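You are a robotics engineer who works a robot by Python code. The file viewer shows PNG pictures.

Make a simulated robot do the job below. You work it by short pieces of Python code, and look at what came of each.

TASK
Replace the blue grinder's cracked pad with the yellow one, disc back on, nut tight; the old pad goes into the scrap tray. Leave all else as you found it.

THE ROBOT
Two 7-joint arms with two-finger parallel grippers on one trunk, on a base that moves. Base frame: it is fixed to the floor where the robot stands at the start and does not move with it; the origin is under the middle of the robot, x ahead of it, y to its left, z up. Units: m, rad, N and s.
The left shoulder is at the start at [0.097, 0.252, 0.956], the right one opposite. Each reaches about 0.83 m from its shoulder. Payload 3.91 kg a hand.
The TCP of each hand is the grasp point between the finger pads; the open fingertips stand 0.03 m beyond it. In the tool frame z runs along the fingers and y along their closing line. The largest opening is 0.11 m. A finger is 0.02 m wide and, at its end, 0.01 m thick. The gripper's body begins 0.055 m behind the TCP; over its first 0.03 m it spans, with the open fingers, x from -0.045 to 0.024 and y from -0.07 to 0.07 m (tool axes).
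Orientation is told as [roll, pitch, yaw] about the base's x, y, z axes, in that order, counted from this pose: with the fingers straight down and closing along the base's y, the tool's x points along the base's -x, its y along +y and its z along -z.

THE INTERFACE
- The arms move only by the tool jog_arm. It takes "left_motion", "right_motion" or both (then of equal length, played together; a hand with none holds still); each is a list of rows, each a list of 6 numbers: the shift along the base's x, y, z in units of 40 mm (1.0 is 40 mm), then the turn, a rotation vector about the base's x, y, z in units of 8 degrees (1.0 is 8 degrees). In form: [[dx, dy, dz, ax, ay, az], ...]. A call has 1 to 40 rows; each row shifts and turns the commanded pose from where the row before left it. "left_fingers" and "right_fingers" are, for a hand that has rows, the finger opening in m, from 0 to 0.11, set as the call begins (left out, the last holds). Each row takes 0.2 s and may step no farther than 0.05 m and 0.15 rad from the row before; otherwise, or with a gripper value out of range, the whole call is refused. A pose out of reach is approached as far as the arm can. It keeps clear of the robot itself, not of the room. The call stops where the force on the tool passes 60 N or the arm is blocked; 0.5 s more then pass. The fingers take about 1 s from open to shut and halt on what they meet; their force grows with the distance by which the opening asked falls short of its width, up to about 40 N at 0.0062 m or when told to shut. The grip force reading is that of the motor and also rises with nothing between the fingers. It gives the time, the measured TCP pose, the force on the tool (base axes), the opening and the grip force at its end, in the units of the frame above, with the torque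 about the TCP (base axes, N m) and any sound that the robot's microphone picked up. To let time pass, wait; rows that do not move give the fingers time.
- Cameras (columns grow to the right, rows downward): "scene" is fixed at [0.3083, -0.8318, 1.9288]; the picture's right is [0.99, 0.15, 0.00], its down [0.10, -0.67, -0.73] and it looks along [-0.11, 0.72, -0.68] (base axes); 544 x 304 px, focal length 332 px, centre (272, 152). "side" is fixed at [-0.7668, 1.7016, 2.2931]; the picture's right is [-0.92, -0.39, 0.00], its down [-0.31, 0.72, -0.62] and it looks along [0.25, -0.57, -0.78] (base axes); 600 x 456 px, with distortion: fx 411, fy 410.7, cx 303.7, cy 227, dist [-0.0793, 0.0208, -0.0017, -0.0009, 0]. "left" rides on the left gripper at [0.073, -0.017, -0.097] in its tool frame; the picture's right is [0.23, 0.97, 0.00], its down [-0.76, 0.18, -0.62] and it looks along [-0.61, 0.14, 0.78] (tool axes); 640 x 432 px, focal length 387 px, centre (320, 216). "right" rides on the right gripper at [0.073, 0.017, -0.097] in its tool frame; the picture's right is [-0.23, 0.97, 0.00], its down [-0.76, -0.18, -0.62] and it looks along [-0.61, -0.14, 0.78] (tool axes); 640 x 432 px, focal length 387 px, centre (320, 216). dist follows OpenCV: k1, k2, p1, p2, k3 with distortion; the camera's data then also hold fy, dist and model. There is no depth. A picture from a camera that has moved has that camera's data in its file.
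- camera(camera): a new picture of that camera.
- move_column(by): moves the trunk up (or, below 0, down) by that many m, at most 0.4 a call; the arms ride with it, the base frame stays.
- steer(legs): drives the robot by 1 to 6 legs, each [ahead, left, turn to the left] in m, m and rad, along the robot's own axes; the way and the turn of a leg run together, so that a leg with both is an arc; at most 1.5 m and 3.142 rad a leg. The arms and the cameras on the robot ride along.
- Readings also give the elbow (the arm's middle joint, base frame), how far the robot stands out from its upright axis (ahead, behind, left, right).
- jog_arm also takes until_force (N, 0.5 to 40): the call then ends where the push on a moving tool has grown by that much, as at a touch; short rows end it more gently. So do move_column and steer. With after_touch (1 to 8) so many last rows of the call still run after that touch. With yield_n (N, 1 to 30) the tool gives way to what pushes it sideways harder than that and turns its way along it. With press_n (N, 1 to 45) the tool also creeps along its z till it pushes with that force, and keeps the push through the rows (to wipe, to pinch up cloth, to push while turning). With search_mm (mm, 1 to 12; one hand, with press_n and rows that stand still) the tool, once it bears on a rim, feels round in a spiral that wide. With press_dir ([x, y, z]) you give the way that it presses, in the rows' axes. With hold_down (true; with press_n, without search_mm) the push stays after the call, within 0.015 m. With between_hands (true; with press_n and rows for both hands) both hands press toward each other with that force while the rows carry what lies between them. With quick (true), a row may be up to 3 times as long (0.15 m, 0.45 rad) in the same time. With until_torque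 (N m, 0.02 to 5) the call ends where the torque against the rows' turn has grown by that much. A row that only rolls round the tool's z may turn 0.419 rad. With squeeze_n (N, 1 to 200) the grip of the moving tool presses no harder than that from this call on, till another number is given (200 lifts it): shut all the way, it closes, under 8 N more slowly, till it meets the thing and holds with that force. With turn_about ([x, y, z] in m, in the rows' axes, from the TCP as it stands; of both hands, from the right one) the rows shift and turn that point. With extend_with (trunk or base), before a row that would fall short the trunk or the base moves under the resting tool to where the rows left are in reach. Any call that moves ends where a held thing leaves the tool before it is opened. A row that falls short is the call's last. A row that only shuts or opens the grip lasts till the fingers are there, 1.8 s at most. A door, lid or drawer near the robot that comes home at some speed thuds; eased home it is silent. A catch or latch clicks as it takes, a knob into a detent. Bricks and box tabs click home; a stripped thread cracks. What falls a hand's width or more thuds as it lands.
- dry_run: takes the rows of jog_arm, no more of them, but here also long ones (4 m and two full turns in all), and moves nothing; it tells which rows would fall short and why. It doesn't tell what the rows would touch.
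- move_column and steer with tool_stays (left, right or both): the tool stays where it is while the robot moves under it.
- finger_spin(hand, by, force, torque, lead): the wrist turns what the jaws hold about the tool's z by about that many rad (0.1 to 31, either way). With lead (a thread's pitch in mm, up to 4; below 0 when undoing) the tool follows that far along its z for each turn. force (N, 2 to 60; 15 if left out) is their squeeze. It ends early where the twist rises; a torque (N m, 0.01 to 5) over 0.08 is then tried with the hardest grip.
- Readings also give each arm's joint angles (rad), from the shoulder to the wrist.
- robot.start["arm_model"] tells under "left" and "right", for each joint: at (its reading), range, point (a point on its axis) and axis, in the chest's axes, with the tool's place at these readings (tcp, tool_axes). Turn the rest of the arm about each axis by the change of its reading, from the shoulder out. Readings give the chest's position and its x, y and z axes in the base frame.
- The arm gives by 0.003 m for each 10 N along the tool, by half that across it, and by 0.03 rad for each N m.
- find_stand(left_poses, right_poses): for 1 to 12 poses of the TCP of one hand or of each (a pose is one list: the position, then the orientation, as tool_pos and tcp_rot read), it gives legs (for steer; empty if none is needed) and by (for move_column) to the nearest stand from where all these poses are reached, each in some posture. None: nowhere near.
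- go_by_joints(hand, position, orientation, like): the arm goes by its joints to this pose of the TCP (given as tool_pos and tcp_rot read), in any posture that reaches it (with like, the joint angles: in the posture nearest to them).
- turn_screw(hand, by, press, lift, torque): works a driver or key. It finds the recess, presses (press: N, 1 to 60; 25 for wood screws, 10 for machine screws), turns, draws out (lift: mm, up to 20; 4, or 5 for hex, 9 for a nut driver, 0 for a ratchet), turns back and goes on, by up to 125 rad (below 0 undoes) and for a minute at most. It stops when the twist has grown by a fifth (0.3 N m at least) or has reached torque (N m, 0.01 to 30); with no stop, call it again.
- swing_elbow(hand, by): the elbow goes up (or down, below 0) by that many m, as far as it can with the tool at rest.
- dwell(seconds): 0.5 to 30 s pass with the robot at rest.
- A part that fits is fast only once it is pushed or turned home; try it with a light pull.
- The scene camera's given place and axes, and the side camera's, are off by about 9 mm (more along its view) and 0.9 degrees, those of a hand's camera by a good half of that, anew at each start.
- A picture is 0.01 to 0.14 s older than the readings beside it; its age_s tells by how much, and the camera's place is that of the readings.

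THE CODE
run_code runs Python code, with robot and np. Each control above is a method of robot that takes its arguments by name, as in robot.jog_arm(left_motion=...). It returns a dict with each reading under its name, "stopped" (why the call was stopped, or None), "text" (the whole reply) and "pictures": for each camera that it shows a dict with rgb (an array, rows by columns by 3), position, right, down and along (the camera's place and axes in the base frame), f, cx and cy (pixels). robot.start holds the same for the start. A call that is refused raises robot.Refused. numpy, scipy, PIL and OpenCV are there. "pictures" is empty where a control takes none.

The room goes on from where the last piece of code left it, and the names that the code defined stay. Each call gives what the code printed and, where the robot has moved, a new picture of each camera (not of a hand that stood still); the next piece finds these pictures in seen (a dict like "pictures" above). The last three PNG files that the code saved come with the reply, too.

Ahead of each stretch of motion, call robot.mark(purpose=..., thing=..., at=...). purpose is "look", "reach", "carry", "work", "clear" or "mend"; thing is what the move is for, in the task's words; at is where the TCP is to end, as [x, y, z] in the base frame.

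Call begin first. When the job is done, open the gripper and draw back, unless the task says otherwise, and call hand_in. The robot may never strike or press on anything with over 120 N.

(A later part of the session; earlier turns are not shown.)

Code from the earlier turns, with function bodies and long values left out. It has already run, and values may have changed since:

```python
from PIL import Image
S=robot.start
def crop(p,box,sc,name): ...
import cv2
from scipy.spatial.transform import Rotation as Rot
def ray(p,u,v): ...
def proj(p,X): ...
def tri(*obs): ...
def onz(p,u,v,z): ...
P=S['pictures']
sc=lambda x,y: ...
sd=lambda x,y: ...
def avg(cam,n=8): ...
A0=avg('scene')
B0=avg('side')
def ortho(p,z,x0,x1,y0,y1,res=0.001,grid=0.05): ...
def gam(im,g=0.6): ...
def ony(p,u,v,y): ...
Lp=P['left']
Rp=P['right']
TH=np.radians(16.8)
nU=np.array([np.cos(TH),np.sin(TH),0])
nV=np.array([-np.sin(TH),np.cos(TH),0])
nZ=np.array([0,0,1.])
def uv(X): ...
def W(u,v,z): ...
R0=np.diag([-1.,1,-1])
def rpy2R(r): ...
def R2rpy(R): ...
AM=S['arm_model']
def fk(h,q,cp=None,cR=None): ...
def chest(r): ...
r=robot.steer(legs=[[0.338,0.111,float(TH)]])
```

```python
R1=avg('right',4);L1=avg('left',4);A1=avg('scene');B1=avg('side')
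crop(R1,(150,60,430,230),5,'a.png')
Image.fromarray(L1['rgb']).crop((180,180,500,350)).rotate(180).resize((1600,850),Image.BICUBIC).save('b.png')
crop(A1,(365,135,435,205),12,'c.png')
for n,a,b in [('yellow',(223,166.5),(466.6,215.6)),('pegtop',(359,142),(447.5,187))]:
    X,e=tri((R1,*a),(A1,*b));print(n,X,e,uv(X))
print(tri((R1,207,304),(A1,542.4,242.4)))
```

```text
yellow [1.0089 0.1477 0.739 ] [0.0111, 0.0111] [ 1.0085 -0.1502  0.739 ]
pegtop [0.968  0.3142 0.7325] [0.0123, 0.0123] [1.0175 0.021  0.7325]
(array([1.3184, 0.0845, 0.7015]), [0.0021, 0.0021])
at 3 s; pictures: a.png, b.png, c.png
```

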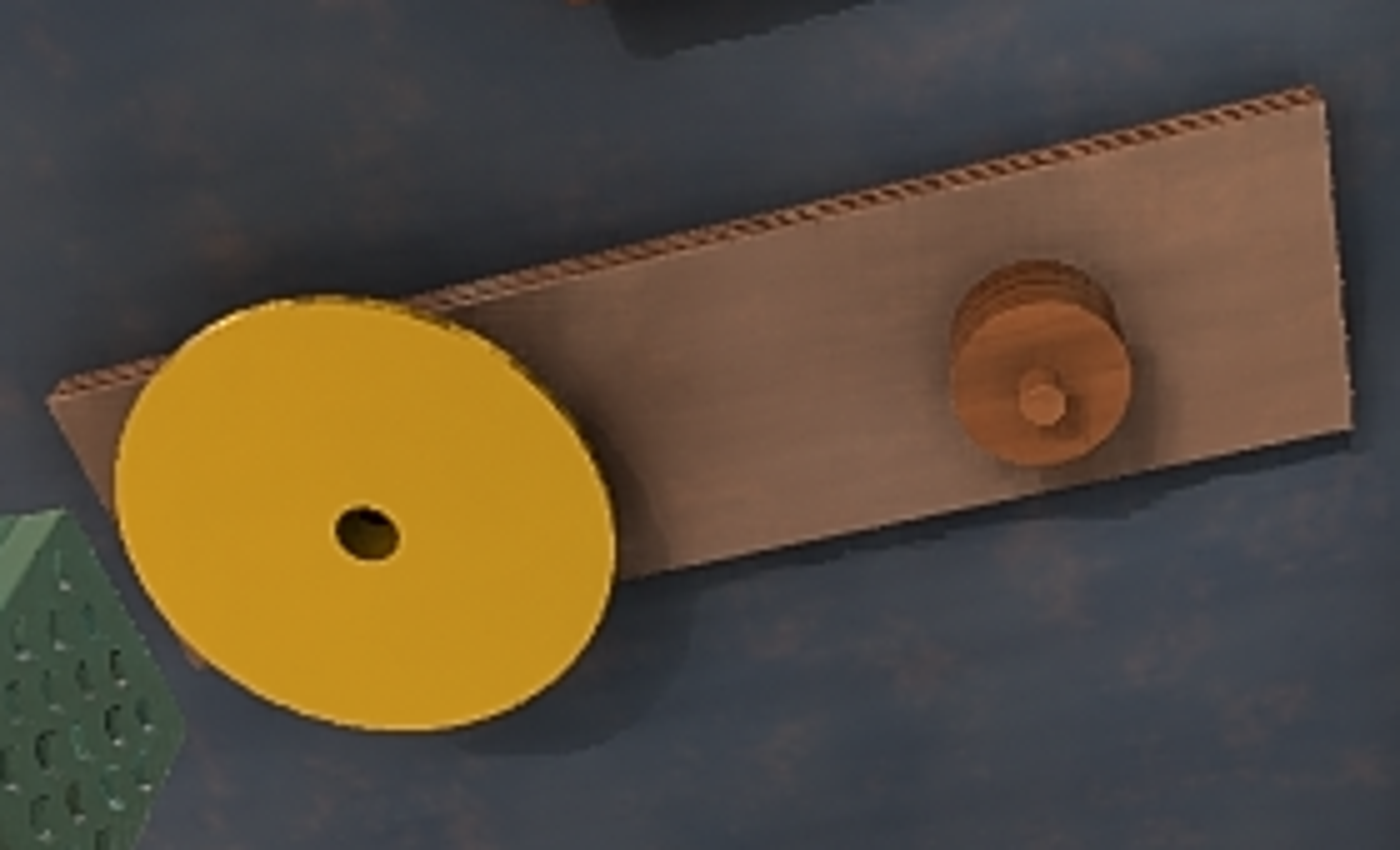

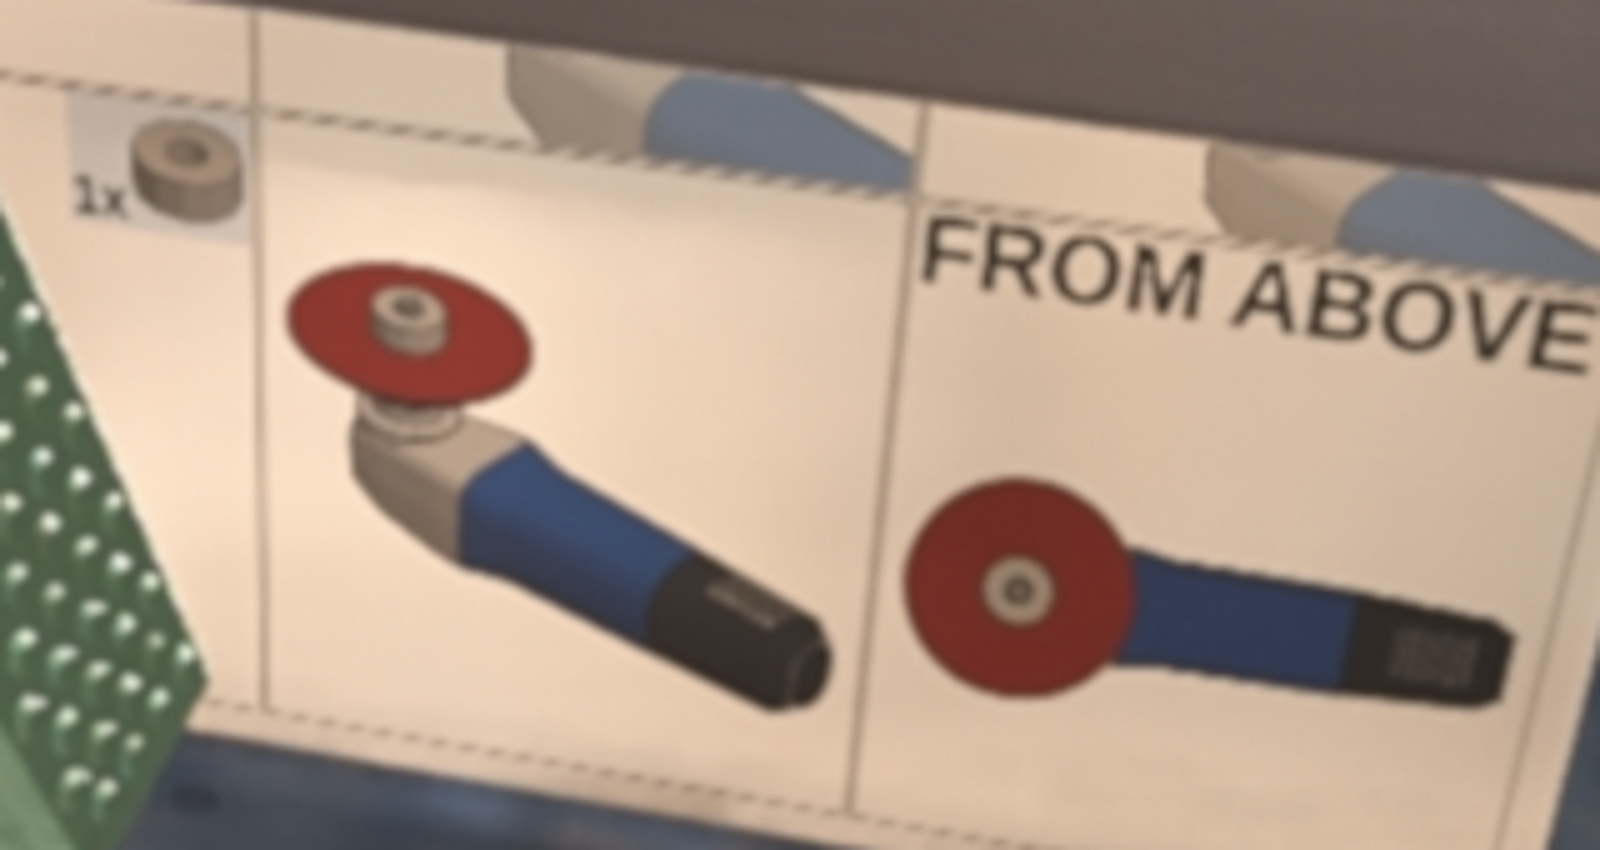

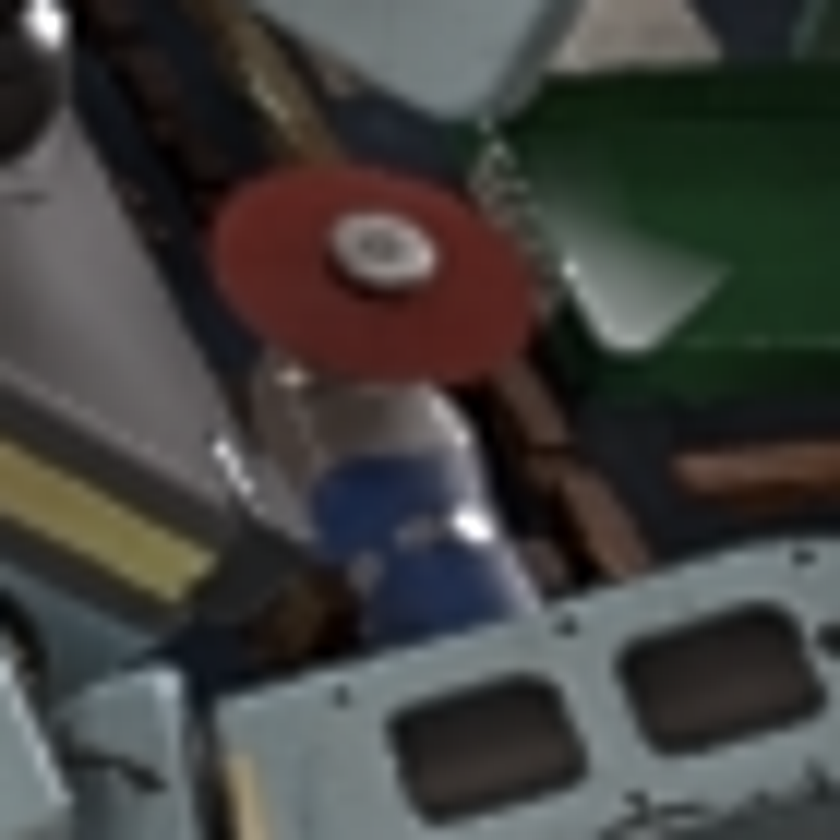

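```python
from scipy.optimize import least_squares
from scipy import ndimage as ndi
def fitcirc(pts):
    pts=np.array(pts)[:,:2];c=pts.mean(0)
    f=lambda x:np.linalg.norm(pts-x[:2],axis=1)-x[2]
    s=least_squares(f,[*c,np.linalg.norm(pts-c,axis=1).mean()],loss='soft_l1',f_scale=0.0003)
    return s.x,np.median(np.abs(f(s.x)))
def edgepts(p,feat,C,rad,dr,angs=None,sign=-1):
    # radial search for strongest edge of feat around horizontal circle
    if angs is None: angs=np.radians(np.arange(0,360,4))
    out=[];px=[]
    rs=np.linspace(rad-dr,rad+dr,121)
    for a in angs:
        X=np.array(C)+np.outer(rs,[np.cos(a),np.sin(a),0]);q=proj(p,X)
        if q.min()<1 or q[:,0].max()>feat.shape[1]-1 or q[:,1].max()>feat.shape[0]-1: continue
        v=ndi.map_coordinates(feat,[q[:,1]-.5,q[:,0]-.5],order=1)
        step=np.linalg.norm(q[1]-q[0])
        g=sign*ndi.gaussian_filter1d(v,max(0.7/step,1),order=1,mode='nearest');i=g.argmax()
        out.append(X[i]);px.append(q[i])
    return np.array(out),np.array(px)
def F(p,w): return p['rgb'].astype(float)@np.array(w,float)
for z in (0.735,0.75,0.765):
    C=onz(R1,223,166.5,z);e,_=edgepts(R1,F(R1,[1,1,-2]),C,0.058,0.008);x,m=fitcirc(e)
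    e2,_=edgepts(R1,F(R1,[1,1,0]),C,0.007,0.003,sign=1);x2,m2=fitcirc(e2)
    print('R1',z,x.round(4),round(m,5),'hole',x2.round(4))
    C=onz(A1,466.6,215.6,z);e,_=edgepts(A1,F(A1,[1,1,0]),C,0.058,0.012);x,m=fitcirc(e);print(' A1',x.round(4),round(m,5))
for z in (0.82,0.845):
    C=onz(A1,396,157.8,z);e,_=edgepts(A1,F(A1,[1,-1,0]),C,0.062,0.014);x,m=fitcirc(e);print('red A1',z,x.round(4),round(m,5))
```

```text
R1 0.735 [0.9984 0.1487 0.0621] 0.00027 hole [0.999  0.1485 0.0077]
 A1 [1.024  0.1544 0.0594] 0.00047
R1 0.75 [0.989  0.1524 0.0599] 0.00027 hole [0.9895 0.1522 0.0074]
 A1 [1.015  0.142  0.0586] 0.00045
R1 0.765 [0.9796 0.1562 0.0576] 0.00027 hole [0.9801 0.1559 0.0072]
 A1 [1.006  0.1296 0.0579] 0.00045
red A1 0.82 [0.732  0.3935 0.0643] 0.00059
red A1 0.845 [0.7225 0.366  0.0629] 0.00058
at 3 s; pictures: none, as the robot has not moved
```

```python
crop(R1,(0,145,220,375),5,'a.png')
crop(R1,(470,70,640,295),5,'b.png')
def tool(r,h): return np.array(r[h+'_tool_pos']),rpy2R(r[h+'_tcp_rot'])
r1=r
def camtool(p,r,h):
    T,RT=tool(r,h);q=dict(p)
    q['position']=RT.T@(p['position']-T)
    for k in ('right','down','along'): q[k]=RT.T@p[k]
    return q
for h,p in (('right',R1),('left',L1)):
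    q=camtool(p,r1,h);print({k:q[k].round(4) for k in ('position','right','down','along')})
    q=camtool(P[h],S,h);print({k:q[k].round(4) for k in ('position','right','down','along')})
def faceview(q,y,res=0.0002):
    xs=np.arange(-0.03,0.03,res);zs=np.arange(-0.06,0.045,res)
    Z,X=np.meshgrid(zs,xs,indexing='ij')
    u=proj(q,np.stack([X.ravel(),np.full(X.size,y),Z.ravel()],1)).reshape(*X.shape,2).astype(np.float32)
    im=cv2.remap(q['rgb'],u[...,0]-.5,u[...,1]-.5,cv2.INTER_CUBIC).copy()
    for x in np.arange(-0.02,0.021,0.01):
        for z in np.arange(-0.05,0.041,0.01):
            cv2.drawMarker(im,(int(round((x+.03)/res)),int(round((z+.06)/res))),(255,0,0) if abs(x)+abs(z)>1e-6 else (255,255,0),0,6)
    return im
Image.fromarray(np.hstack([faceview(camtool(p,r1,h),y) for h,p in (('right',R1),('left',L1)) for y in (-0.055,0.055)])).save('c.png')
```

```text
{'position': array([ 0.072 ,  0.0176, -0.0948]), 'right': array([-0.2257,  0.9743,  0.002 ]), 'down': array([-0.7628, -0.1754, -0.6224]), 'along': array([-0.606 , -0.1419,  0.7828])}
{'position': array([ 0.0745,  0.0172, -0.0964]), 'right': array([-0.226 ,  0.9741,  0.0029]), 'down': array([-0.7627, -0.1752, -0.6225]), 'along': array([-0.606 , -0.1429,  0.7826])}
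{'position': array([ 0.0736, -0.0164, -0.0971]), 'right': array([2.262e-01, 9.740e-01, 2.000e-04]), 'down': array([-0.7615,  0.1771, -0.6236]), 'along': array([-0.6074,  0.1409,  0.7817])}
{'position': array([ 0.0741, -0.0165, -0.0964]), 'right': array([ 0.2266,  0.9739, -0.0018]), 'down': array([-0.7616,  0.1759, -0.6238]), 'along': array([-0.6072,  0.1428,  0.7816])}
at 3 s; pictures: a.png, b.png, c.png
```

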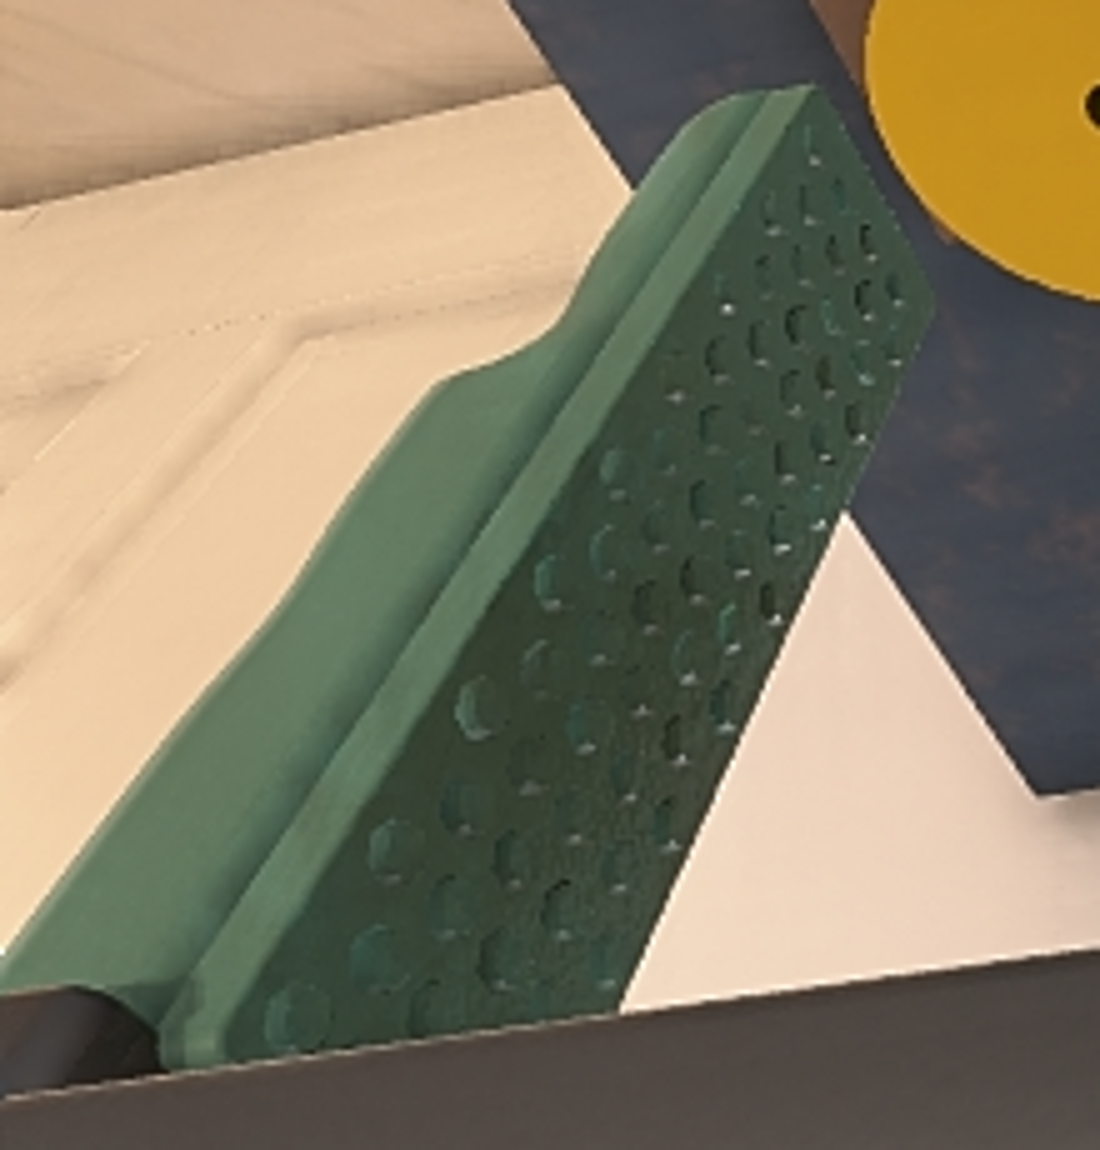

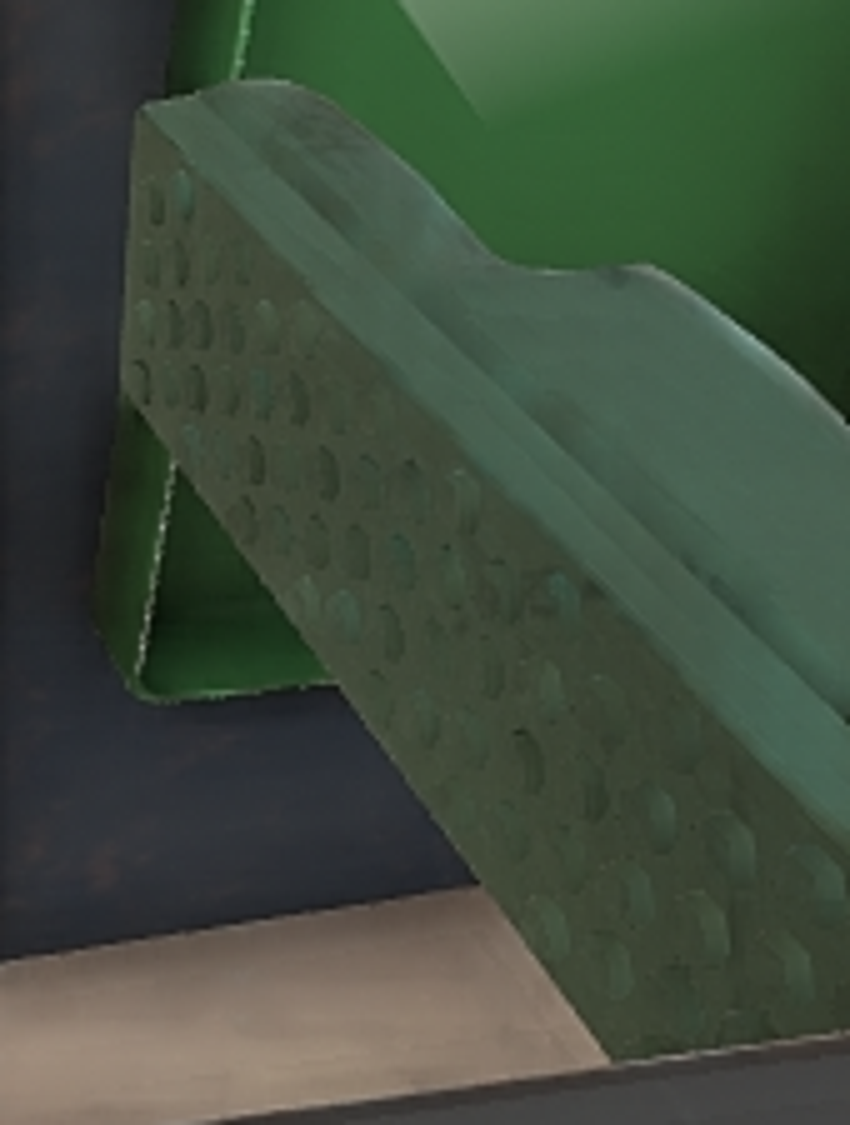

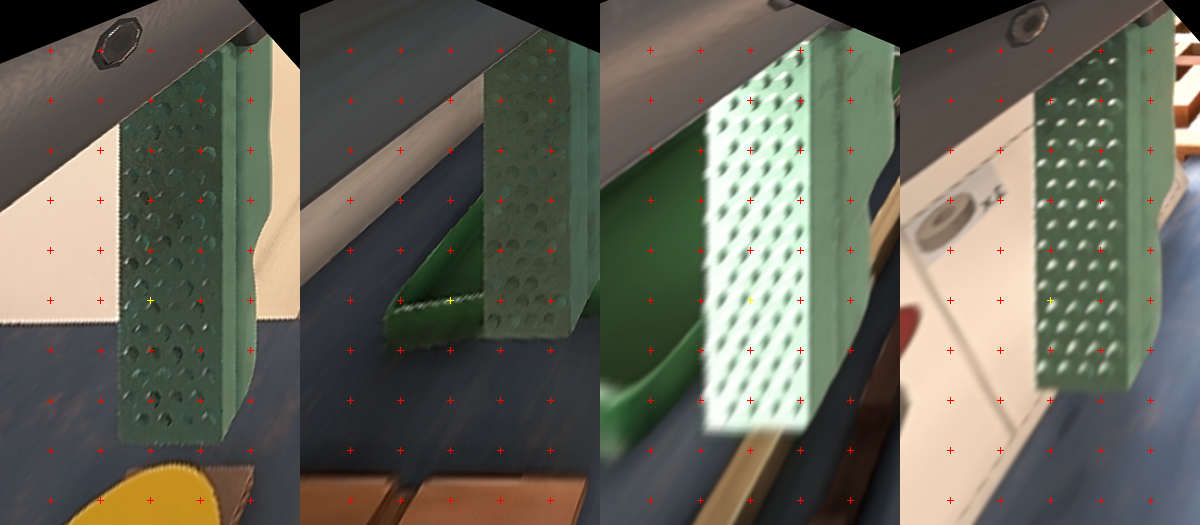

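```python
# finger outlines read from the rectified views (x_lo,x_hi,z_tip), refined by edge search
init={('right',-1):(120,222,443),('right',1):(484-300,571-300,338),('left',-1):(705-600,809-600,432),('left',1):(1036-900,1128-900,389)}
obsF={}
for h,p in (('right',R1),('left',L1)):
    q=camtool(p,r1,h);O=[]
    for s in (-1,1):
        im=ndi.gaussian_filter(faceview(q,s*0.055).astype(float),(1,1,0));a,b,c=init[(h,s)]
        gx=np.linalg.norm(ndi.uniform_filter1d(np.gradient(im,axis=1),25,axis=0),axis=2);gz=np.linalg.norm(ndi.uniform_filter1d(np.gradient(im,axis=0),15,axis=1),axis=2)
        for row in range(135,c-15,20):
            for k,(c0,sx) in enumerate(((a,-1),(b,1))):
                j=c0-4+gx[row,c0-4:c0+5].argmax()
                O.append((s,'x',sx,proj(q,[-0.03+j*.0002,s*.055,-0.06+row*.0002])[0]))
        for col in range(a+12,b-10,10):
            j=c-4+gz[c-4:c+5,col].argmax()
            O.append((s,'z',1,proj(q,[-0.03+col*.0002,s*.055,-0.06+j*.0002])[0]))
    obsF[h]=O
NOM={}
for h,sg in (('right',1),('left',-1)):
    M=np.array([[-0.2262*sg,0.974,0],[-0.762,-0.176*sg,-0.623],[-0.6066,-0.142*sg,0.782]]).T
    U_,_,V_=np.linalg.svd(M);NOM[h]=(np.array([0.0735,0.017*sg,-0.0966]),U_@V_)
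def camq(h,x):
    M=Rot.from_rotvec(x[3:6]).as_matrix()@NOM[h][1]
    return dict(position=NOM[h][0]+x[:3],right=M[:,0],down=M[:,1],along=M[:,2],f=386.8,cx=320.,cy=216.)
def resF(h,x,wx,zt):
    q=camq(h,x);out=[]
    for s,t,sx,u in obsF[h]:
        if t=='x': l=proj(q,[[sx*wx,s*.055,-.03],[sx*wx,s*.055,.02]])
        else: l=proj(q,[[-.01,s*.055,zt],[.01,s*.055,zt]])
        d=l[1]-l[0];d/=np.linalg.norm(d);w=u-l[0];out.append(d[0]*w[1]-d[1]*w[0])
    return np.array(out)
def f(x):
    return np.concatenate([resF('right',x[:6],x[12],x[13])/.4,resF('left',x[6:12],x[12],x[13])/.4,x[0:3]/.004,x[3:6]/.007,x[6:9]/.004,x[9:12]/.007,[(x[13]-.028)/.004]])
s=least_squares(f,np.r_[np.zeros(12),.01,.028],loss='soft_l1',x_scale=0.001)
print(s.x.round(4),np.abs(s.fun).mean());print(np.sqrt(np.diag(np.linalg.inv(s.jac.T@s.jac))).round(4))
CAL={'right':s.x[:6].copy(),'left':s.x[6:12].copy()};WX,ZT=s.x[12:]
```

```text
[-0.0098 -0.0046  0.0032  0.001   0.0008 -0.0061 -0.004   0.0006  0.0008
  0.0067 -0.0027  0.0102  0.0097  0.0222] 0.618663606751942
[0.0001 0.0003 0.0032 0.0015 0.0016 0.002  0.0002 0.0003 0.0032 0.0013
 0.0022 0.002  0.     0.0032]
at 3 s; pictures: none, as the robot has not moved
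```

```python
dz=0.026-ZT;ZT=0.026
for h in CAL: CAL[h][2]+=dz
def campose(p,h):
    M=np.array([p['right'],p['down'],p['along']]).T;U_,_,V_=np.linalg.svd(M);M=U_@V_
    RT=M@NOM[h][1].T;return p['position']-RT@NOM[h][0],RT
def fix(p,h,x=None,pose=None):
    T,RT=campose(p,h) if pose is None else pose;c=camq(h,CAL[h] if x is None else x);q=dict(p)
    q['position']=T+RT@c['position']
    for k in ('right','down','along'): q[k]=RT@c[k]
    return q
def state(): return robot.camera(camera='scene')
def Rdown(yaw_deg): return rpy2R([0,0,TH+np.radians(yaw_deg)])
def Rside(phi):
    a=np.radians(phi);z=np.cos(a)*nU-np.sin(a)*nV;y=-nZ;return np.array([np.cross(y,z),y,z]).T
from scipy.spatial.transform import Slerp
def path(T0,R0_,wps,n=None,v=0.03,w=0.11,smooth=0.06):
    Ts=[np.array(T0)]+[np.array(a) for a,b in wps];Rs=[R0_]
    for a,b in wps: Rs.append(Rs[-1] if b is None else b)
    c=[max(np.linalg.norm(Ts[i+1]-Ts[i])/v,Rot.from_matrix(Rs[i+1]@Rs[i].T).magnitude()/w,1e-6) for i in range(len(wps))]
    s=np.r_[0,np.cumsum(c)];tot=s[-1];s/=tot;s[-1]=1
    if n is None: n=max(1,int(np.ceil(tot*1.15)))
    t=np.linspace(0,1,401);D=np.stack([np.interp(t,s,np.array(Ts)[:,k]) for k in range(3)],1)
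    if len(wps)>1 and smooth:
        pad=np.vstack([2*D[0]-D[:0:-1],D,2*D[-1]-D[-2::-1]]);D=ndi.gaussian_filter1d(pad,smooth*400,axis=0)[400:801]
    sp=np.minimum(1,np.minimum(np.arange(n)+1,n-np.arange(n))/2.5);tt=np.clip(np.r_[0,np.cumsum(sp)]/sp.sum(),0,1)
    Pp=np.stack([np.interp(tt,t,D[:,k]) for k in range(3)],1);Rr=Slerp(s,Rot.from_matrix(np.array(Rs)))(tt)
    return [np.r_[(Pp[i+1]-Pp[i])/.04,(Rr[i+1]*Rr[i].inv()).as_rotvec()/np.radians(8)].tolist() for i in range(n)]
def show(r,hs=('left','right')):
    print('t',r.get('time_s'),'stopped:',r['stopped'])
    for h in hs:
        print(h,'uvz',uv(r[h+'_tool_pos']),'rpy',r[h+'_tcp_rot'],'F',uv(r[h+'_ft_force']).round(1),'M',uv(r[h+'_moment']).round(2),'w',r[h+'_grip_width'],'gf',r[h+'_gripper_force'],'\n   q',r[h+'_joint angles'],'elbow',uv(r[h+'_elbow']))
    print('chest',uv(r['chest position']))
    for l in r['text'].split('\n'):
        if not any(l.startswith(k+':') for k in S.keys()): print('  >',l)
r=state();print(r.keys());show(r) if 'left_tool_pos' in r else None
rows_l=path(*tool(r1,'left'),[(W(0.785-0.15*np.cos(np.radians(80)),0.172+0.15*np.sin(np.radians(80)),0.85),Rside(80))])
rows_r=path(*tool(r1,'right'),[(W(0.785,0.172,0.95),Rdown(30))],n=len(rows_l))
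print(len(rows_l));d=robot.dry_run(left_motion=rows_l,right_motion=rows_r);print(d)
```

```text
dict_keys(['stopped', 'text', 'taken', 'pictures'])
17
{'stopped': None, 'text': 'every row is in reach', 'every row is in reach': '', 'pictures': {}}
at 3 s; pictures: scene, side
```

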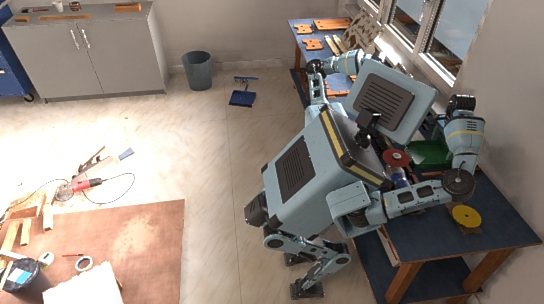

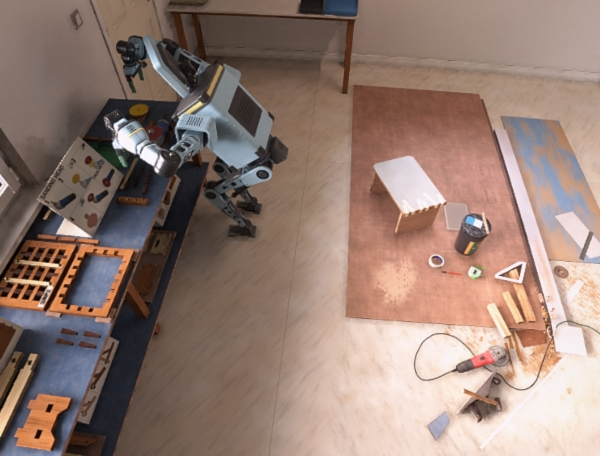

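```python
R1f=fix(R1,'right');L1f=fix(L1,'left');L0f=fix(P['left'],'left');R0f=fix(P['right'],'right')
def orthoUV(p,z,u0,u1,v0,v1,res=0.001,grid=0.05):
    q=dict(p);M=np.array([nU,nV,nZ])
    for k in ('position','right','down','along'): q[k]=M@p[k]
    return ortho(q,z,u0,u1,v0,v1,res,grid)
print('stick hole',uv(tri((L1f,297,154),(L0f,640-323/2,432-256/2))[0]),uv(tri((L1f,69.5,112),(L0f,640-636/2,432-238/2))[0]))
print('card corner',uv(tri((L1f,197,157),(L0f,640-482/2,432-230/2))[0]))
Image.fromarray(np.hstack([orthoUV(L1f,0.76,0.75,1.3,0.1,0.7,0.001,0.05),orthoUV(R1f,0.76,0.75,1.3,-0.35,0.45,0.001,0.05)])).save('a.png')
def pose6(X,R): return list(map(float,X))+list(map(float,R2rpy(R)))
for yaw in (0,-90):
    x=Rdown(yaw)[:,0]*0.031
    print(yaw,robot.find_stand(right_poses=[pose6(W(1.03,0.29,0.75)-x,Rdown(yaw)),pose6(W(0.99,-0.137,0.78)-x,Rdown(yaw)),pose6(W(0.79,0.17,0.87),Rdown(yaw))],left_poses=[pose6(W(0.76,0.32,0.85),Rside(80))])['text'])
```

```text
stick hole [0.8544 0.4948 0.7394] [0.858  0.2794 0.7402]
card corner [0.8902 0.392  0.727 ]
0 legs: [[0.075, 0.075, 0.0], [0.0, 0.0, 0.524]]
by: 0.0
-90 legs: [[0.075, 0.15, 0.0], [0.0, 0.0, 0.262]]
by: 0.0
at 3 s; pictures: scene, side, a.png
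```

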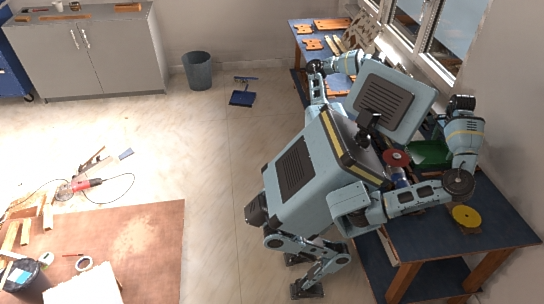

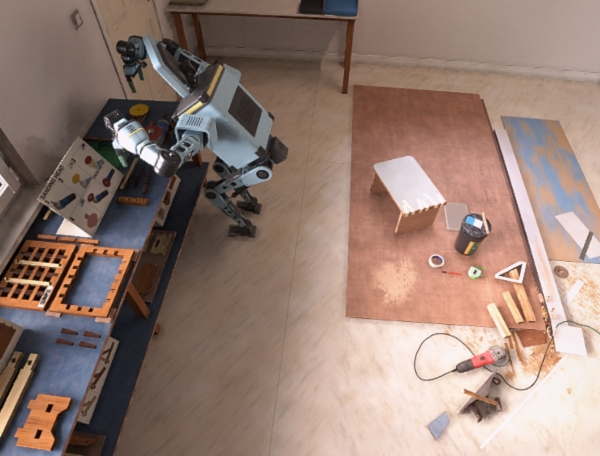

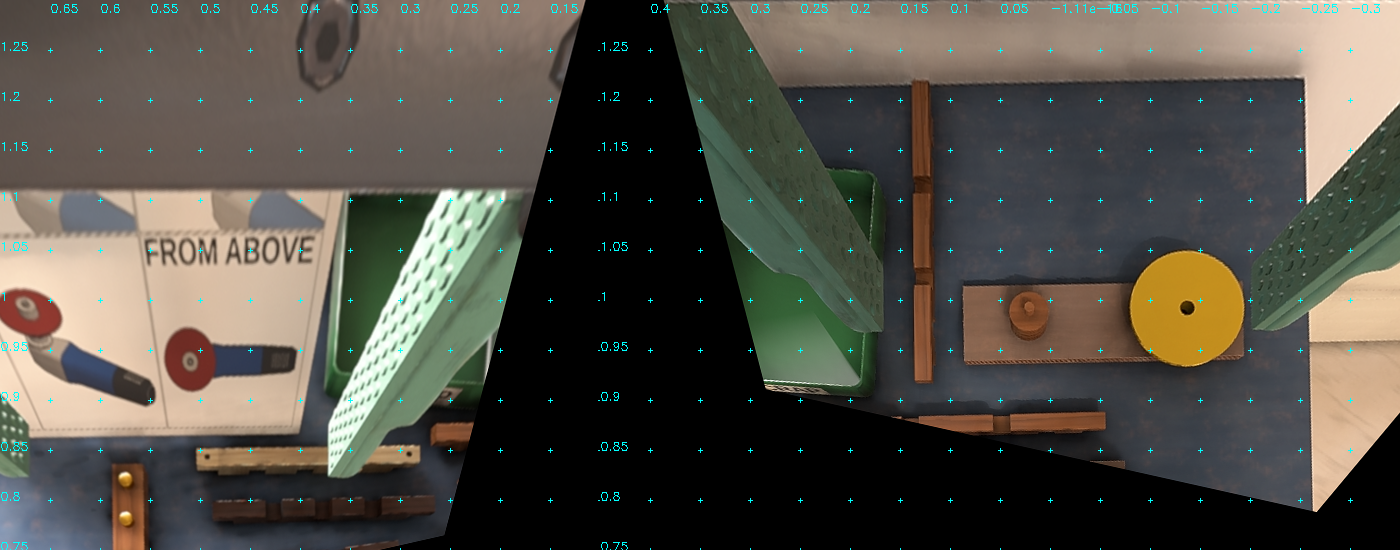

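```python
robot.mark(purpose="reach",thing="the blue grinder's nut",at=W(0.868,0.169,1.058).round(3).tolist())
r=robot.steer(legs=[[0.021,0.069,0.175]]);show(r);r2=r
R2=avg('right',4);L2=avg('left',4)
for yaw in (0,-60,-90):
    x=Rdown(yaw)[:,0]*0.031
    print(yaw,robot.find_stand(right_poses=[pose6(W(1.005,0.265,0.75)-x,Rdown(yaw)),pose6(W(0.99,-0.137,0.78)-x,Rdown(yaw)),pose6(W(0.79,0.17,0.87),Rdown(yaw))],left_poses=[pose6(W(0.76,0.32,0.85),Rside(80))])['text'])
```

```text
t 4.2 stopped: None
left uvz [0.6588 0.6195 0.9886] rpy [0.0, 0.0, 0.475] F [ 0.4  0.4 -0.2] M [-0.01  0.    0.04] w 0.1102 gf 0.1 
   q [0.726, 1.873, 0.456, 1.993, 2.08, -1.887, 0.567] elbow [0.3834 0.7051 1.0693]
right uvz [0.866  0.1688 1.0568] rpy [-0.002, -0.001, 0.473] F [-0.3 -0.2  0.4] M [-0.01  0.02  0.  ] w 0.11 gf 0.1 
   q [2.684, 0.237, -1.29, 1.368, -1.183, 2.011, -1.861] elbow [ 0.8097 -0.0953  1.1049]
chest [0.4493 0.1421 0.9683]
0 legs: [[0.075, 0.0, 0.0], [0.0, 0.0, 0.262]]
by: 0.0
-60 legs: [[0.075, 0.075, 0.0]]
by: 0.0
-90 legs: [[0.075, 0.075, 0.0]]
by: 0.0
at 4 s; pictures: scene, right, left, side
```

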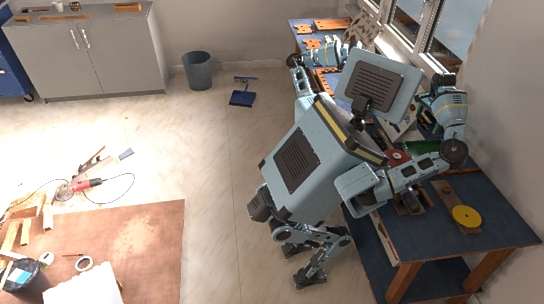

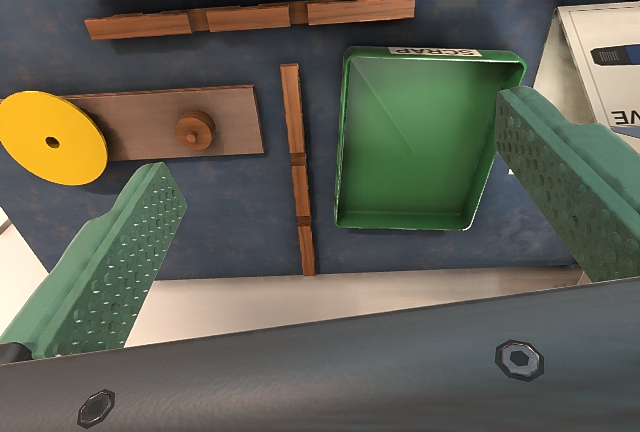

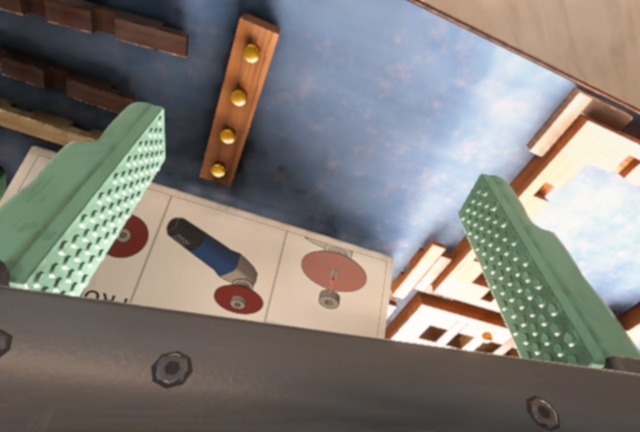

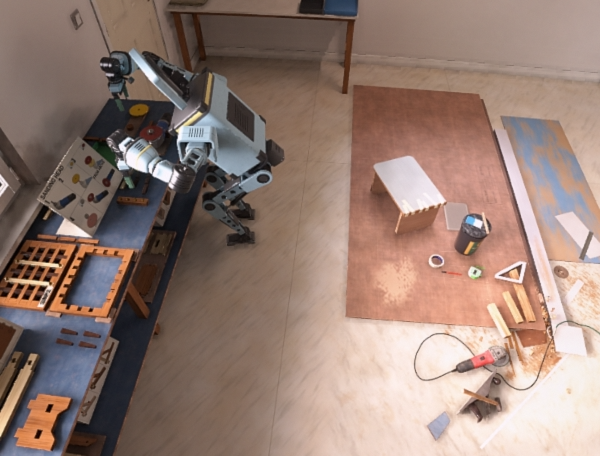

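```python
R2f=fix(R2,'right');L2f=fix(L2,'left')
for n,a,b in [('yellow hole',(223.5,166.8),(52.5,142.5)),('pin top',(358.6,140.6),(191.3,137)),('board c',(414.6,80),(254.5,87)),('board c2',(420,145.6),(262.8,153)),('stick',(466,264),(314,274))]:
    X,e=tri((R1f,*a),(R2f,*b));print(n,uv(X),e)
for q in [(348,57),(527,62),(470,230),(334,227)]: print(uv(onz(R2f,*q,0.76)))
for q in [(358,58),(508,63),(462,213),(345,211)]: print('floor',uv(onz(R2f,*q,0.722)))
for yaw in (0,-60,-90):
    x=Rdown(yaw)[:,0]*0.031
    rows=path(*tool(r,'right'),[(W(0.785,0.172,0.87),Rdown(yaw)),(W(1.0,0.26,0.87)-x,None),(W(1.0,0.26,0.75)-x,None)])
    print(yaw,robot.dry_run(right_motion=rows)['text'])
def ik(h,T,R,r,q0,reg=0.01):
    cp,cR=chest(r);lo,hi=np.array(AM[h]['range']).T
    def f(q):
        a,b,_,_=fk(h,q,cp,cR);return np.r_[(a-T)*10,Rot.from_matrix(b@R.T).as_rotvec()*2,reg*(q-q0)]
    s=least_squares(f,np.clip(q0,lo+1e-3,hi-1e-3),bounds=(lo,hi));return s.x,np.linalg.norm(s.fun[:6]),fk(h,s.x,cp,cR)[2]
def sim(h,r,rows,every=3):
    T,R=tool(r,h);q=np.array(r[h+'_joint angles'])
    for i,w in enumerate(rows):
        T=T+np.array(w[:3])*.04;R=Rot.from_rotvec(np.array(w[3:])*np.radians(8)).as_matrix()@R
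        q,e,pts=ik(h,T,R,r,q)
        if i%every==0 or i==len(rows)-1: print(i,q.round(2),round(e,3),'elbow',uv(pts[3]),'wrist',uv(pts[5]))
rows_l=path(*tool(r,'left'),[(W(0.785-0.15*np.cos(np.radians(75)),0.172+0.15*np.sin(np.radians(75)),0.85),Rside(75))])
sim('left',r,rows_l)
rows_r=path(*tool(r,'right'),[(W(0.785,0.172,0.95),Rdown(-30))],n=len(rows_l));sim('right',r,rows_r,8)
print(robot.dry_run(left_motion=rows_l,right_motion=rows_r)['text'])
crop(R2,(0,70,280,200),5,'a.png')
Image.fromarray(L2['rgb']).crop((150,200,400,340)).rotate(180).resize((1500,840),Image.BICUBIC).save('b.png')
```

```text
yellow hole [ 0.9936 -0.1375  0.7582] [0.0001, 0.0001]
pin top [0.9913 0.0213 0.7633] [0.0002, 0.0002]
board c [0.9524 0.0915 0.7263] [0.0001, 0.0001]
board c2 [1.0297 0.0912 0.7342] [0.0004, 0.0004]
stick [1.2303 0.1426 0.7481] [0.0002, 0.0002]
[0.9151 0.1924 0.76  ]
[0.9272 0.366  0.76  ]
[1.1418 0.3534 0.76  ]
[1.129  0.1744 0.76  ]
floor [0.9277 0.2051 0.722 ]
floor [0.9398 0.3653 0.722 ]
floor [1.1432 0.3539 0.722 ]
floor [1.1327 0.1907 0.722 ]
0 every row is in reach
-60 every row is in reach
-90 every row is in reach
0 [ 0.72  1.87  0.46  2.    2.11 -1.86  0.59] 0.0 elbow [0.3838 0.7061 1.0665] wrist [0.6594 0.6192 1.1749]
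3 [ 0.67  1.79  0.47  2.07  2.26 -1.65  0.68] 0.0 elbow [0.3881 0.7145 1.0404] wrist [0.6632 0.616  1.1398]
6 [ 0.58  1.7   0.45  2.17  2.36 -1.37  0.7 ] 0.0 elbow [0.3918 0.7215 1.009 ] wrist [0.6679 0.6069 1.0861]
9 [ 0.42  1.68  0.41  2.27  2.49 -1.    0.57] 0.0 elbow [0.3983 0.7239 0.9953] wrist [0.6743 0.5875 1.0181]
12 [-0.07  1.76  0.61  2.33  2.86 -0.62  0.11] 0.0 elbow [0.4325 0.7239 0.9988] wrist [0.6835 0.5542 0.9397]
15 [-1.15  1.85  1.57  2.34  2.86 -0.42  0.01] 0.196 elbow [0.4796 0.7202 0.9262] wrist [0.6955 0.5039 0.8833]
16 [-1.15  1.88  1.56  2.34  2.86 -0.39  0.01] 0.272 elbow [0.4885 0.7182 0.9238] wrist [0.6975 0.4951 0.8807]
0 [ 2.68  0.24 -1.29  1.38 -1.18  2.   -1.83] 0.0 elbow [ 0.8089 -0.101   1.1054] wrist [0.8637 0.1693 1.244 ]
8 [ 2.64  0.31 -1.35  1.66 -1.14  1.86 -1.31] 0.0 elbow [ 0.815  -0.1216  1.0912] wrist [0.8229 0.1708 1.1899]
16 [ 2.63  0.34 -1.42  1.86 -1.13  1.72 -0.85] 0.0 elbow [ 0.8178 -0.1296  1.0833] wrist [0.7851 0.1721 1.14  ]
left hand would fall short: row 16, 17 (row 16: joint 1, 5 at its end (1 is at the shoulder); short by 0.017 m and 0.105 rad; another posture of the arm reaches the last pose; with extend_with the robot looks for a place from which the rows are in reach)
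at 4 s; pictures: scene, side, a.png, b.png
```

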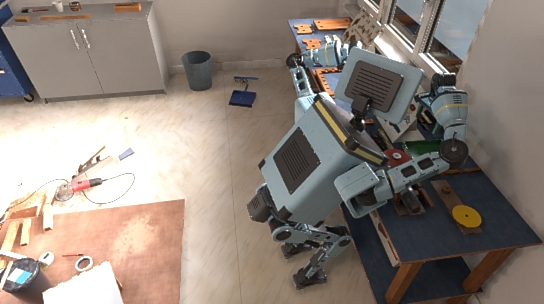

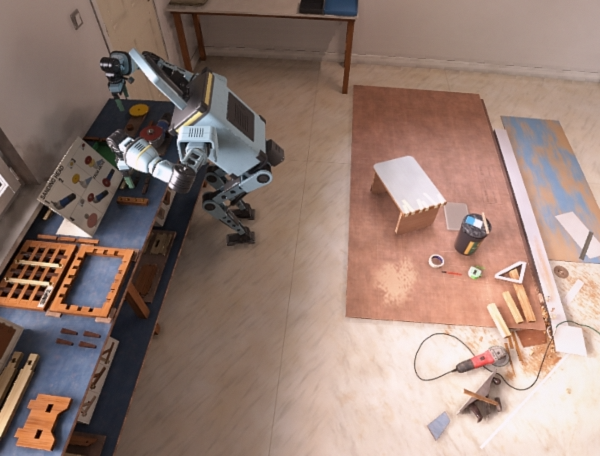

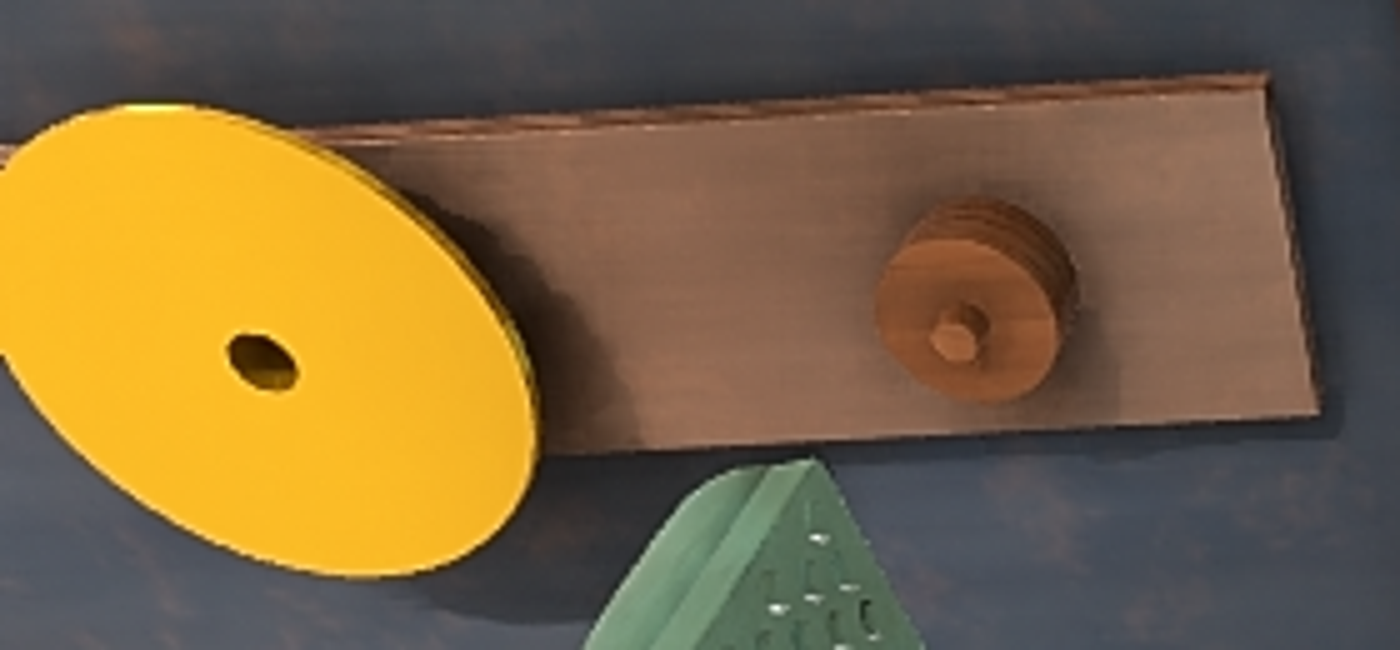

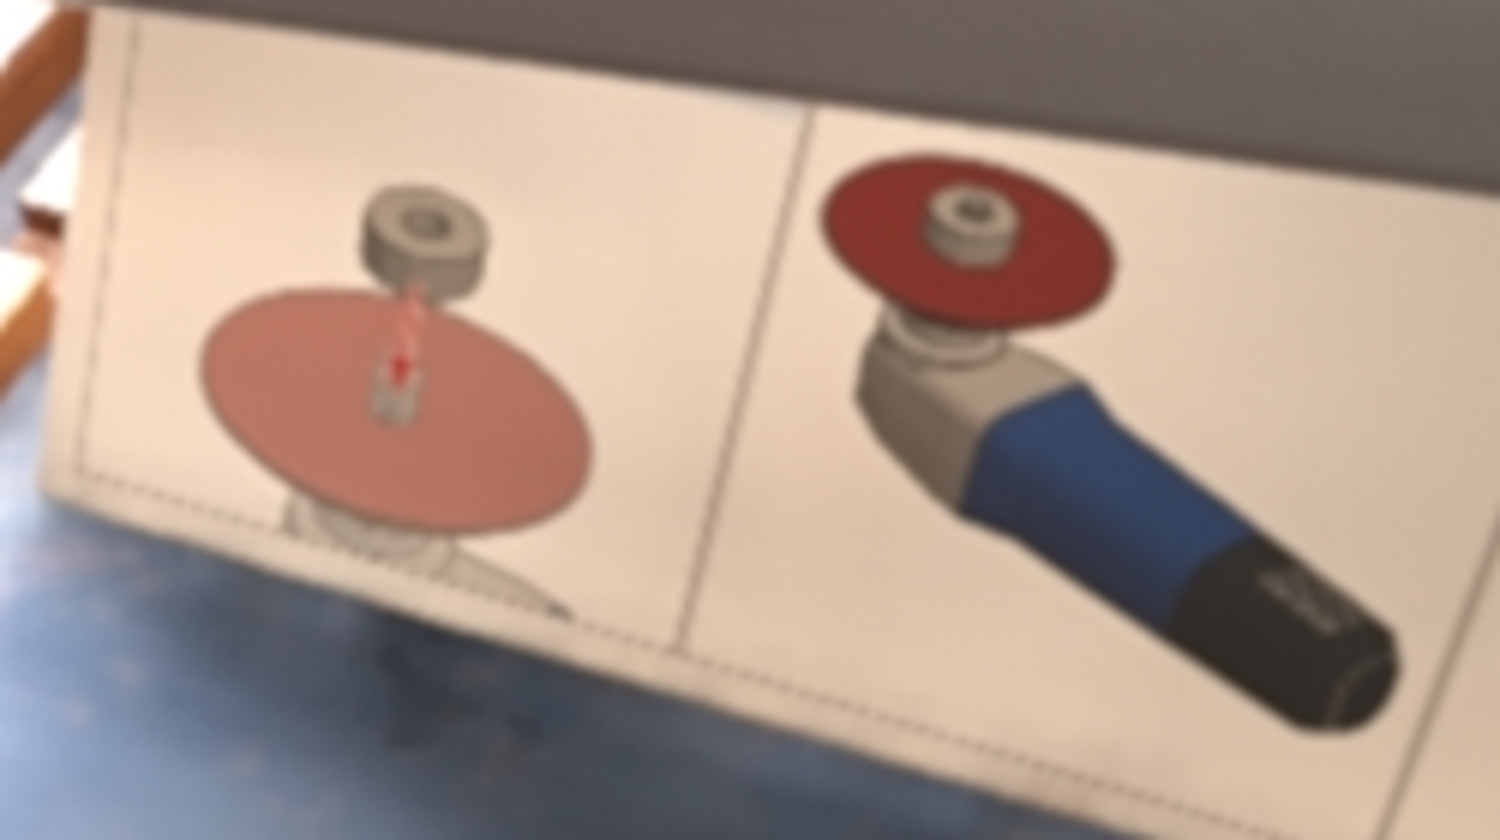

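```python
rng=np.random.default_rng(0)
def ikE(h,T,R,r,q0,ez):
    cp,cR=chest(r);lo,hi=np.array(AM[h]['range']).T
    def f(q):
        a,b,p,_=fk(h,q,cp,cR);return np.r_[(a-T)*10,Rot.from_matrix(b@R.T).as_rotvec()*2,(p[3][2]-ez)*3]
    s=least_squares(f,np.clip(q0,lo+1e-3,hi-1e-3),bounds=(lo,hi),max_nfev=60);return s.x,np.linalg.norm(s.fun),fk(h,s.x,cp,cR)[2]
for phi in (70,90,100):
  for dist in (0.085,0.25):
    T=W(0.785,0.172,0.85)-Rside(phi)[:,2]*dist
    for ez in (0.9,1.0,1.1):
        sols=[]
        for q0 in ([.7,1.8,.4,2,2,-1,.5],[.7,1.8,.4,2,-.5,1,-2.5],[.7,1.8,.4,2,.5,1,2.5],[.7,1.8,.4,2,-2.5,-1,-.5]):
            q,e,p=ikE('left',T,Rside(phi),r,np.array(q0),ez)
            if e<1e-3 and not any(np.abs(q-s_).max()<.05 for s_ in sols): sols.append(q);print(phi,dist,ez,q.round(2),uv(p[3]).round(2))
```

```text
70 0.085 1.0 [-0.61  2.22  0.81  2.38  1.43  0.49  1.46] [0.59 0.68 1.  ]
70 0.085 1.0 [-0.61  2.22  0.81  2.38 -1.71 -0.49 -1.68] [0.59 0.68 1.  ]
70 0.25 0.9 [ 0.1   1.41  0.25  2.33 -0.17  0.69  2.93] [0.36 0.72 0.9 ]
70 0.25 1.0 [ 0.39  1.75 -0.23  2.33  0.39  0.74  2.37] [0.4  0.72 1.  ]
70 0.25 1.0 [ 0.39  1.75 -0.23  2.33 -2.75 -0.74 -0.77] [0.4  0.72 1.  ]
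70 0.25 1.1 [ 0.14  2.17 -0.22  2.33  0.86  1.01  1.89] [0.48 0.69 1.1 ]
70 0.25 1.1 [ 0.14  2.17 -0.22  2.33 -2.28 -1.01 -1.25] [0.48 0.69 1.1 ]
90 0.085 1.0 [-0.65  2.33  0.9   2.05  0.59  0.73  2.34] [0.62 0.66 1.  ]
90 0.085 1.0 [-0.65  2.33  0.9   2.05 -2.55 -0.73 -0.8 ] [0.62 0.66 1.  ]
90 0.25 1.0 [-0.51  2.05  0.73  1.83  0.3   1.17  2.58] [0.53 0.7  1.  ]
90 0.25 1.0 [-0.51  2.05  0.73  1.83 -2.84 -1.17 -0.56] [0.53 0.7  1.  ]
90 0.25 1.1 [-0.22  2.49  0.09  1.83  0.79  1.44  2.13] [0.6  0.63 1.1 ]
90 0.25 1.1 [-0.22  2.49  0.09  1.83 -2.35 -1.44 -1.02] [0.61 0.63 1.1 ]
100 0.085 0.9 [-1.13  2.31  1.54  1.87 -0.08  0.88  2.95] [0.62 0.66 0.9 ]
100 0.085 1.0 [-0.67  2.43  0.93  1.87  0.45  0.95  2.49] [0.64 0.64 1.  ]
100 0.085 1.0 [-0.67  2.43  0.93  1.87 -2.69 -0.95 -0.65] [0.64 0.64 1.  ]
100 0.25 1.0 [-0.62  2.27  0.8   1.54  0.32  1.42  2.6 ] [0.6  0.67 1.  ]
100 0.25 1.0 [-0.62  2.27  0.8   1.54 -2.82 -1.42 -0.54] [0.6  0.67 1.  ]
at 4 s; pictures: none, as the robot has not moved
```

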